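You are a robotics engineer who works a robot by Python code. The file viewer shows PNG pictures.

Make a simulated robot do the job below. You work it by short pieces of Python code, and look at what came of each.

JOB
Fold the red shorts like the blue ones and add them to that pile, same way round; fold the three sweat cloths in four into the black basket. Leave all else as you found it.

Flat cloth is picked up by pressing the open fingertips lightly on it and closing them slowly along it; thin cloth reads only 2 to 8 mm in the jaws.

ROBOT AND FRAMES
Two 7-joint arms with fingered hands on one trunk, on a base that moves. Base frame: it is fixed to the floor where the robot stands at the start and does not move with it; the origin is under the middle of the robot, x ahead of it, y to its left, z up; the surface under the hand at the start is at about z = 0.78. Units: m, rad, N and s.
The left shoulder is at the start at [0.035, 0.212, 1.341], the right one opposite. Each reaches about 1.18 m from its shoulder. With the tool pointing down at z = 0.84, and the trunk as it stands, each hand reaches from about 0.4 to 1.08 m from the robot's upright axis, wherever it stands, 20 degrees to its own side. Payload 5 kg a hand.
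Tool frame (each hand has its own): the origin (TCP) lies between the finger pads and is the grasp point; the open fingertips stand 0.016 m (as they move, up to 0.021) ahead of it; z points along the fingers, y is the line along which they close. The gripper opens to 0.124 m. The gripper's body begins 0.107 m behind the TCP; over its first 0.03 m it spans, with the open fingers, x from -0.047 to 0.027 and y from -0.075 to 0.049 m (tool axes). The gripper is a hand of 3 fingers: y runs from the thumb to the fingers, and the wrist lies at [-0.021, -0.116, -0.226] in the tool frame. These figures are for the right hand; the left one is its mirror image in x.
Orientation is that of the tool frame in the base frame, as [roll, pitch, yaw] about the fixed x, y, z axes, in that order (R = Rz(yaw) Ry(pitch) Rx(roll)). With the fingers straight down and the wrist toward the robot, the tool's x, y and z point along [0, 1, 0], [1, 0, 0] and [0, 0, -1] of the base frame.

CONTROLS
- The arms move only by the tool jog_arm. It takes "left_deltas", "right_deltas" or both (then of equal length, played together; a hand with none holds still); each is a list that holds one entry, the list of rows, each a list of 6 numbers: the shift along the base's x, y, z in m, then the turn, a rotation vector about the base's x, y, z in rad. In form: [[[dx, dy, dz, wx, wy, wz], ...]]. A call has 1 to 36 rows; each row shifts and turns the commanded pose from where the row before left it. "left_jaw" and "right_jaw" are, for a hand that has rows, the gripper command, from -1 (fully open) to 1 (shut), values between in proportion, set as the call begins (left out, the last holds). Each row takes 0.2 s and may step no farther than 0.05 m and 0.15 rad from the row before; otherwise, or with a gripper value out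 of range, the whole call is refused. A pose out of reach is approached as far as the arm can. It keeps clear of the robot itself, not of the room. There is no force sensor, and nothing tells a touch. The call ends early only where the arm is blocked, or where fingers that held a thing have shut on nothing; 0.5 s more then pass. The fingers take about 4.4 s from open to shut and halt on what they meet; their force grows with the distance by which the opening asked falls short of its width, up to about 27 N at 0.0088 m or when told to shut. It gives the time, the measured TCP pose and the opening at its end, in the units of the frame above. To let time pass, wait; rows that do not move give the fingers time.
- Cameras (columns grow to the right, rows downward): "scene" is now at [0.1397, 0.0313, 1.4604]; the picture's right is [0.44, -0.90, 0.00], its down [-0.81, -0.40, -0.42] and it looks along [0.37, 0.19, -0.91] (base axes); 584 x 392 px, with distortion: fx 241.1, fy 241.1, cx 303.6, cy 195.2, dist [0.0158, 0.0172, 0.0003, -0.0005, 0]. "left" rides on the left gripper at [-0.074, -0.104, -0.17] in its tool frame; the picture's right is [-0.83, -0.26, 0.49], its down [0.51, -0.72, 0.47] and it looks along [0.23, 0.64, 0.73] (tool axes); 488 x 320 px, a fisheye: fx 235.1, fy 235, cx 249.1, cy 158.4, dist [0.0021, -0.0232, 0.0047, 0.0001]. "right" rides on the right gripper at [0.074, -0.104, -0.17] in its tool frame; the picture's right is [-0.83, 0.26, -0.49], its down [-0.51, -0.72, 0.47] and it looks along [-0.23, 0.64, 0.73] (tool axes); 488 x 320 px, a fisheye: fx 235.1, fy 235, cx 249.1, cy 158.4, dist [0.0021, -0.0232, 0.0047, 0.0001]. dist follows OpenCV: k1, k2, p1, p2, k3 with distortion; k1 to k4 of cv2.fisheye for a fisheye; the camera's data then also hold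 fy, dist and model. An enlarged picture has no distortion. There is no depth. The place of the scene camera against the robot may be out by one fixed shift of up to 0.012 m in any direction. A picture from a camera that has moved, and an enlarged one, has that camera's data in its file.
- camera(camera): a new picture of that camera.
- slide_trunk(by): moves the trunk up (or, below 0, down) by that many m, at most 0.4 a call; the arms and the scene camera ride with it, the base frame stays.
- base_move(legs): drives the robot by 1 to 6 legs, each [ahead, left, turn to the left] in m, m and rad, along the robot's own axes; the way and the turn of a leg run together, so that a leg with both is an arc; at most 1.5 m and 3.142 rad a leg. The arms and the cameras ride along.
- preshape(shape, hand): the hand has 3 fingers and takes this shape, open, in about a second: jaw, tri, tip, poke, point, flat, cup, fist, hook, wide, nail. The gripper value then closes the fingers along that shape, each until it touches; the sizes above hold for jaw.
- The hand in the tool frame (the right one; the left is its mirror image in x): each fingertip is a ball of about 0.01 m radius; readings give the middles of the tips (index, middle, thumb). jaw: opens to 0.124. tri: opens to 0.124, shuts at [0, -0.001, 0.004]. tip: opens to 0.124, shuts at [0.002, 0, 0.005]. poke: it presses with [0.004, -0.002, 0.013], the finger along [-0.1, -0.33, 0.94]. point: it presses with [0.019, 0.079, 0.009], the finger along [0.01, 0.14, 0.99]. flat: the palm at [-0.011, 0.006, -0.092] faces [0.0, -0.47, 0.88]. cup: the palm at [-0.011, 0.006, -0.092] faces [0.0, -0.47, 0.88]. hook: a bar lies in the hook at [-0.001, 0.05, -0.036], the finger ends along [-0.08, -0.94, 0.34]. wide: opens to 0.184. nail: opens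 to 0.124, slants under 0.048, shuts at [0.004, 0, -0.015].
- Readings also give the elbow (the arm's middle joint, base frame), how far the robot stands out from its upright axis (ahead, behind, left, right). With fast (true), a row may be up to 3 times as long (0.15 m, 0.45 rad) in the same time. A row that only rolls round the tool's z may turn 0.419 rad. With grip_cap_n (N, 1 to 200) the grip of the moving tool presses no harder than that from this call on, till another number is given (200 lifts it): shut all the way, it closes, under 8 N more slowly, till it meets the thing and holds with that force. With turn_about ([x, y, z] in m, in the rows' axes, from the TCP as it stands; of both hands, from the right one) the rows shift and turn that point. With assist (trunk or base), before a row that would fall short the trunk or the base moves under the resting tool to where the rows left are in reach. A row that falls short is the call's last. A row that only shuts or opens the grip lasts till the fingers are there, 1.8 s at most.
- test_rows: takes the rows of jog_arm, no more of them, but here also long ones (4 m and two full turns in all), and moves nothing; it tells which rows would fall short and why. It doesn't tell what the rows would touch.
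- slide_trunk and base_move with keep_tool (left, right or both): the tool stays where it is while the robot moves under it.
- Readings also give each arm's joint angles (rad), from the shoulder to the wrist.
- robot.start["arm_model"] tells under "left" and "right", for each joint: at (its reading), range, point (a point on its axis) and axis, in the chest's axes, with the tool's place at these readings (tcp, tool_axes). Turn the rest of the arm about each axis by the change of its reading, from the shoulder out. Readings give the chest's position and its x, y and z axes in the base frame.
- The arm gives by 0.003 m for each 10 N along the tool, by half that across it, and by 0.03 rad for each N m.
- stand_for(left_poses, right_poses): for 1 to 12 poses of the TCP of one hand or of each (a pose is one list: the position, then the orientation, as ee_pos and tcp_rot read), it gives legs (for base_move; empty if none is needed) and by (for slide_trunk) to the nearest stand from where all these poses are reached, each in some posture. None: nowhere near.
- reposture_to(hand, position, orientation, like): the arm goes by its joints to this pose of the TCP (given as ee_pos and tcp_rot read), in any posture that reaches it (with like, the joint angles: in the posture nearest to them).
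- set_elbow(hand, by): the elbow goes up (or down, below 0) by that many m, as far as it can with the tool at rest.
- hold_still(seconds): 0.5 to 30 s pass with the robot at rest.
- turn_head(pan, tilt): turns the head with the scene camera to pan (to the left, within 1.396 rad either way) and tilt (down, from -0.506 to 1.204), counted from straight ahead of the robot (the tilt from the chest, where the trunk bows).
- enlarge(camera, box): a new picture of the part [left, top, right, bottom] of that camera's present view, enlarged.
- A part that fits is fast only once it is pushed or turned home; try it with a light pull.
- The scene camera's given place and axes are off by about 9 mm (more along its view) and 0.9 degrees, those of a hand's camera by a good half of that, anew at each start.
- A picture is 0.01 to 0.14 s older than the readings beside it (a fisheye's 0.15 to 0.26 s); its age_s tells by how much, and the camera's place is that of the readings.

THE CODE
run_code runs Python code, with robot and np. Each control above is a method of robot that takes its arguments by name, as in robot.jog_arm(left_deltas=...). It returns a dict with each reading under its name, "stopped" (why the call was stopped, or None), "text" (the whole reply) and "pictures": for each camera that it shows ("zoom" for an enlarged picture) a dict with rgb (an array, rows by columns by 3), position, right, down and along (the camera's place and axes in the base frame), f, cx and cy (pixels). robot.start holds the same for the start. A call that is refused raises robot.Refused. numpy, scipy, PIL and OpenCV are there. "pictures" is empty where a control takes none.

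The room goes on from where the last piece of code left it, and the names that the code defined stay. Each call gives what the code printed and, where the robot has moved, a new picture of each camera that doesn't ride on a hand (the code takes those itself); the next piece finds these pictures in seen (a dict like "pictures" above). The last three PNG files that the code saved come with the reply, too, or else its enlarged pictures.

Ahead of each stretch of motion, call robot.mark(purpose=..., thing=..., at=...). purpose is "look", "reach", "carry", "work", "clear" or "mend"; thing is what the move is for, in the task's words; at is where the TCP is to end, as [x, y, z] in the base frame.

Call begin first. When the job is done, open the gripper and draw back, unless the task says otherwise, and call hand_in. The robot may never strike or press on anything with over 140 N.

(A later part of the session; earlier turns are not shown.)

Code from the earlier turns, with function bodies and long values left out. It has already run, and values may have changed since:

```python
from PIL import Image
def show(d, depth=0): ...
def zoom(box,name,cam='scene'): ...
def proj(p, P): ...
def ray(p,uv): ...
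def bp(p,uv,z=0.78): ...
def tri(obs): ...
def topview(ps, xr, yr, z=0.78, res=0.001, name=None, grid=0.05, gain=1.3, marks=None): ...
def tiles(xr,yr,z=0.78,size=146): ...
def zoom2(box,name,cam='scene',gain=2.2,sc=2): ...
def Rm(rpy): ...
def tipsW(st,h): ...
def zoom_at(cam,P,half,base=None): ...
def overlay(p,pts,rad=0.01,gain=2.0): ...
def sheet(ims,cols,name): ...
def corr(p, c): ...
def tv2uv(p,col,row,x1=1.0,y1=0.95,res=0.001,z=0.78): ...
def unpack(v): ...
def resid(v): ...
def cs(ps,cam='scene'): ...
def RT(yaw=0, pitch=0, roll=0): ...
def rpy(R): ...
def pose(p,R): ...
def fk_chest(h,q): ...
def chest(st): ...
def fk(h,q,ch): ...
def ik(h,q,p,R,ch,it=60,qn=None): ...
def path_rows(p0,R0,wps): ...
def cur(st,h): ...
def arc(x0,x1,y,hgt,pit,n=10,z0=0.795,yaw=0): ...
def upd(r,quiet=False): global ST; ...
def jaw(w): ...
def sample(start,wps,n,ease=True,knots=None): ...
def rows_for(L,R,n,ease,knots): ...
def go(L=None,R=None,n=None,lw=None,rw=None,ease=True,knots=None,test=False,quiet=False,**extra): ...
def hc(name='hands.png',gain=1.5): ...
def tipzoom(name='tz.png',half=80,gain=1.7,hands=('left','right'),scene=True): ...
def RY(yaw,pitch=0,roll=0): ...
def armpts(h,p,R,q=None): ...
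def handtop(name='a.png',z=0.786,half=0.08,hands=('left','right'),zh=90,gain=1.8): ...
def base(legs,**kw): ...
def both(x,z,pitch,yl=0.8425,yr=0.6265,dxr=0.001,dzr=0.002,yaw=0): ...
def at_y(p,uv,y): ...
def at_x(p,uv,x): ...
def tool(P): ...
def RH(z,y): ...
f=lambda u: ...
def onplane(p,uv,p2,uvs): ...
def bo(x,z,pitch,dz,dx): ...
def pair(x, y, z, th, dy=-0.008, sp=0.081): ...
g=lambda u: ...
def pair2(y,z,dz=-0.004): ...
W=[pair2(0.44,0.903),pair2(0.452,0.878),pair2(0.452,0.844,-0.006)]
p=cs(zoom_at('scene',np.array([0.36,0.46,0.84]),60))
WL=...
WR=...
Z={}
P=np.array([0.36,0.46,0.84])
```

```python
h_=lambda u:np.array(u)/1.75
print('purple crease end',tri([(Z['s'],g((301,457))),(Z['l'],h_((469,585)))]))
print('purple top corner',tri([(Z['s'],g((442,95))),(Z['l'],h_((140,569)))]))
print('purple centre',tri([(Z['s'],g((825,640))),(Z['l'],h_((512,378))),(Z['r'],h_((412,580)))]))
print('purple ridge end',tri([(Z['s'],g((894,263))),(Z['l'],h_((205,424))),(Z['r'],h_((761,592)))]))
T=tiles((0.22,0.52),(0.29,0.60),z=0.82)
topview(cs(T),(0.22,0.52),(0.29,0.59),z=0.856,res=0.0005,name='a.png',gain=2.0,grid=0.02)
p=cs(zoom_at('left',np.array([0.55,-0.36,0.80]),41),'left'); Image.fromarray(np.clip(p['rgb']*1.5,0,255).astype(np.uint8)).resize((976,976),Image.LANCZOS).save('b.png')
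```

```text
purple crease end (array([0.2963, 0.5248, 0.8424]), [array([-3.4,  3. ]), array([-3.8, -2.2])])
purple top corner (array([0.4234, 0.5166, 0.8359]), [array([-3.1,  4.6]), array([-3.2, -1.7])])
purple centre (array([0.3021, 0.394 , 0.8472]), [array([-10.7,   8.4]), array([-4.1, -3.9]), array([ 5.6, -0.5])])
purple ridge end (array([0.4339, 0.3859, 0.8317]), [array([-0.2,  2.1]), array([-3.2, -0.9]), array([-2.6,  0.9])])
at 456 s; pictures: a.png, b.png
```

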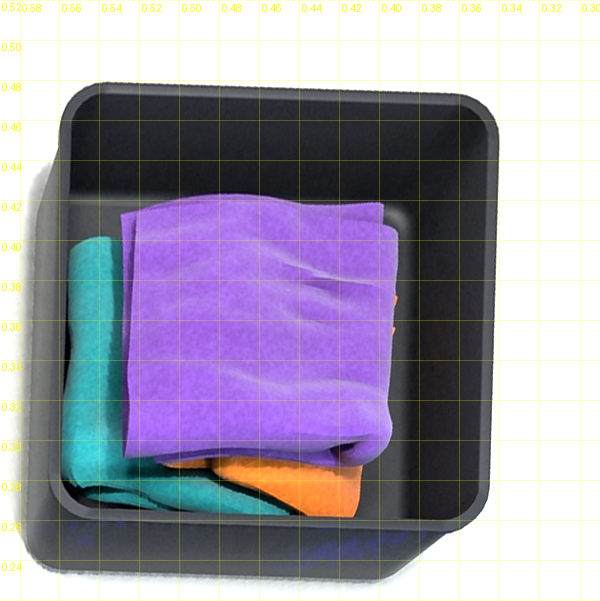

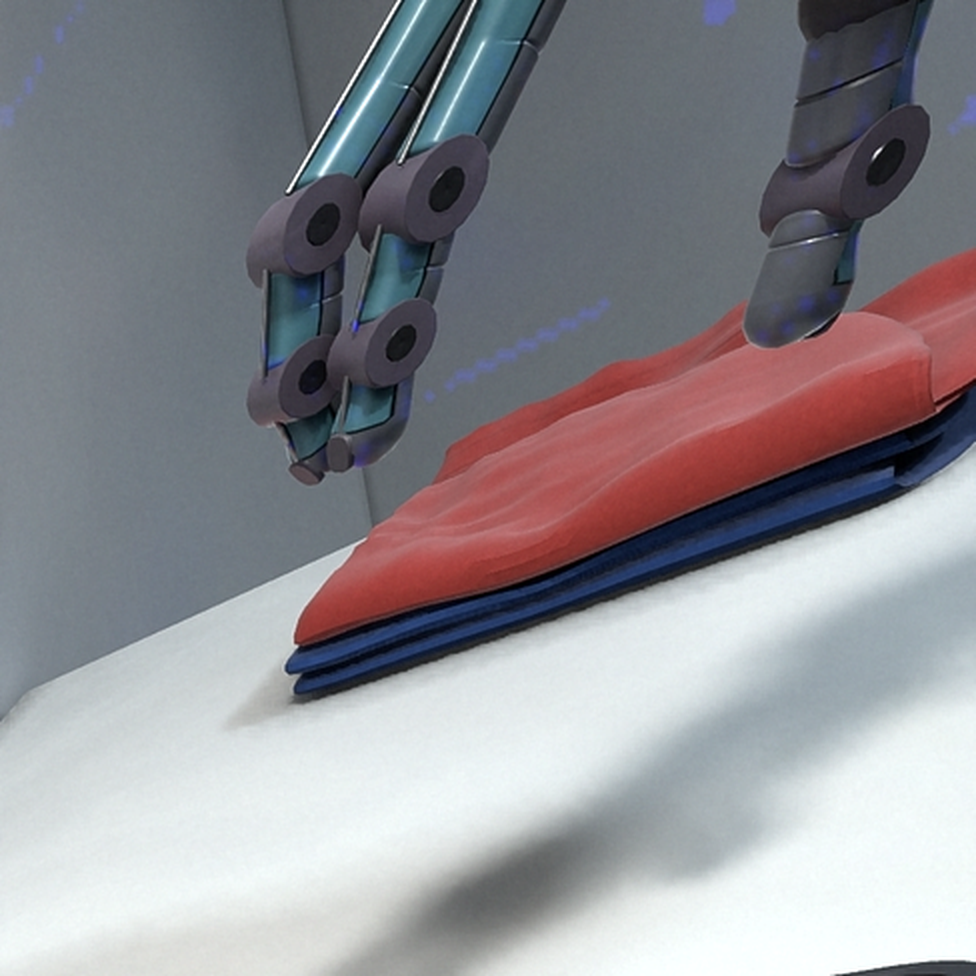

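Request:
hand_in()

```text
Handed in.
```

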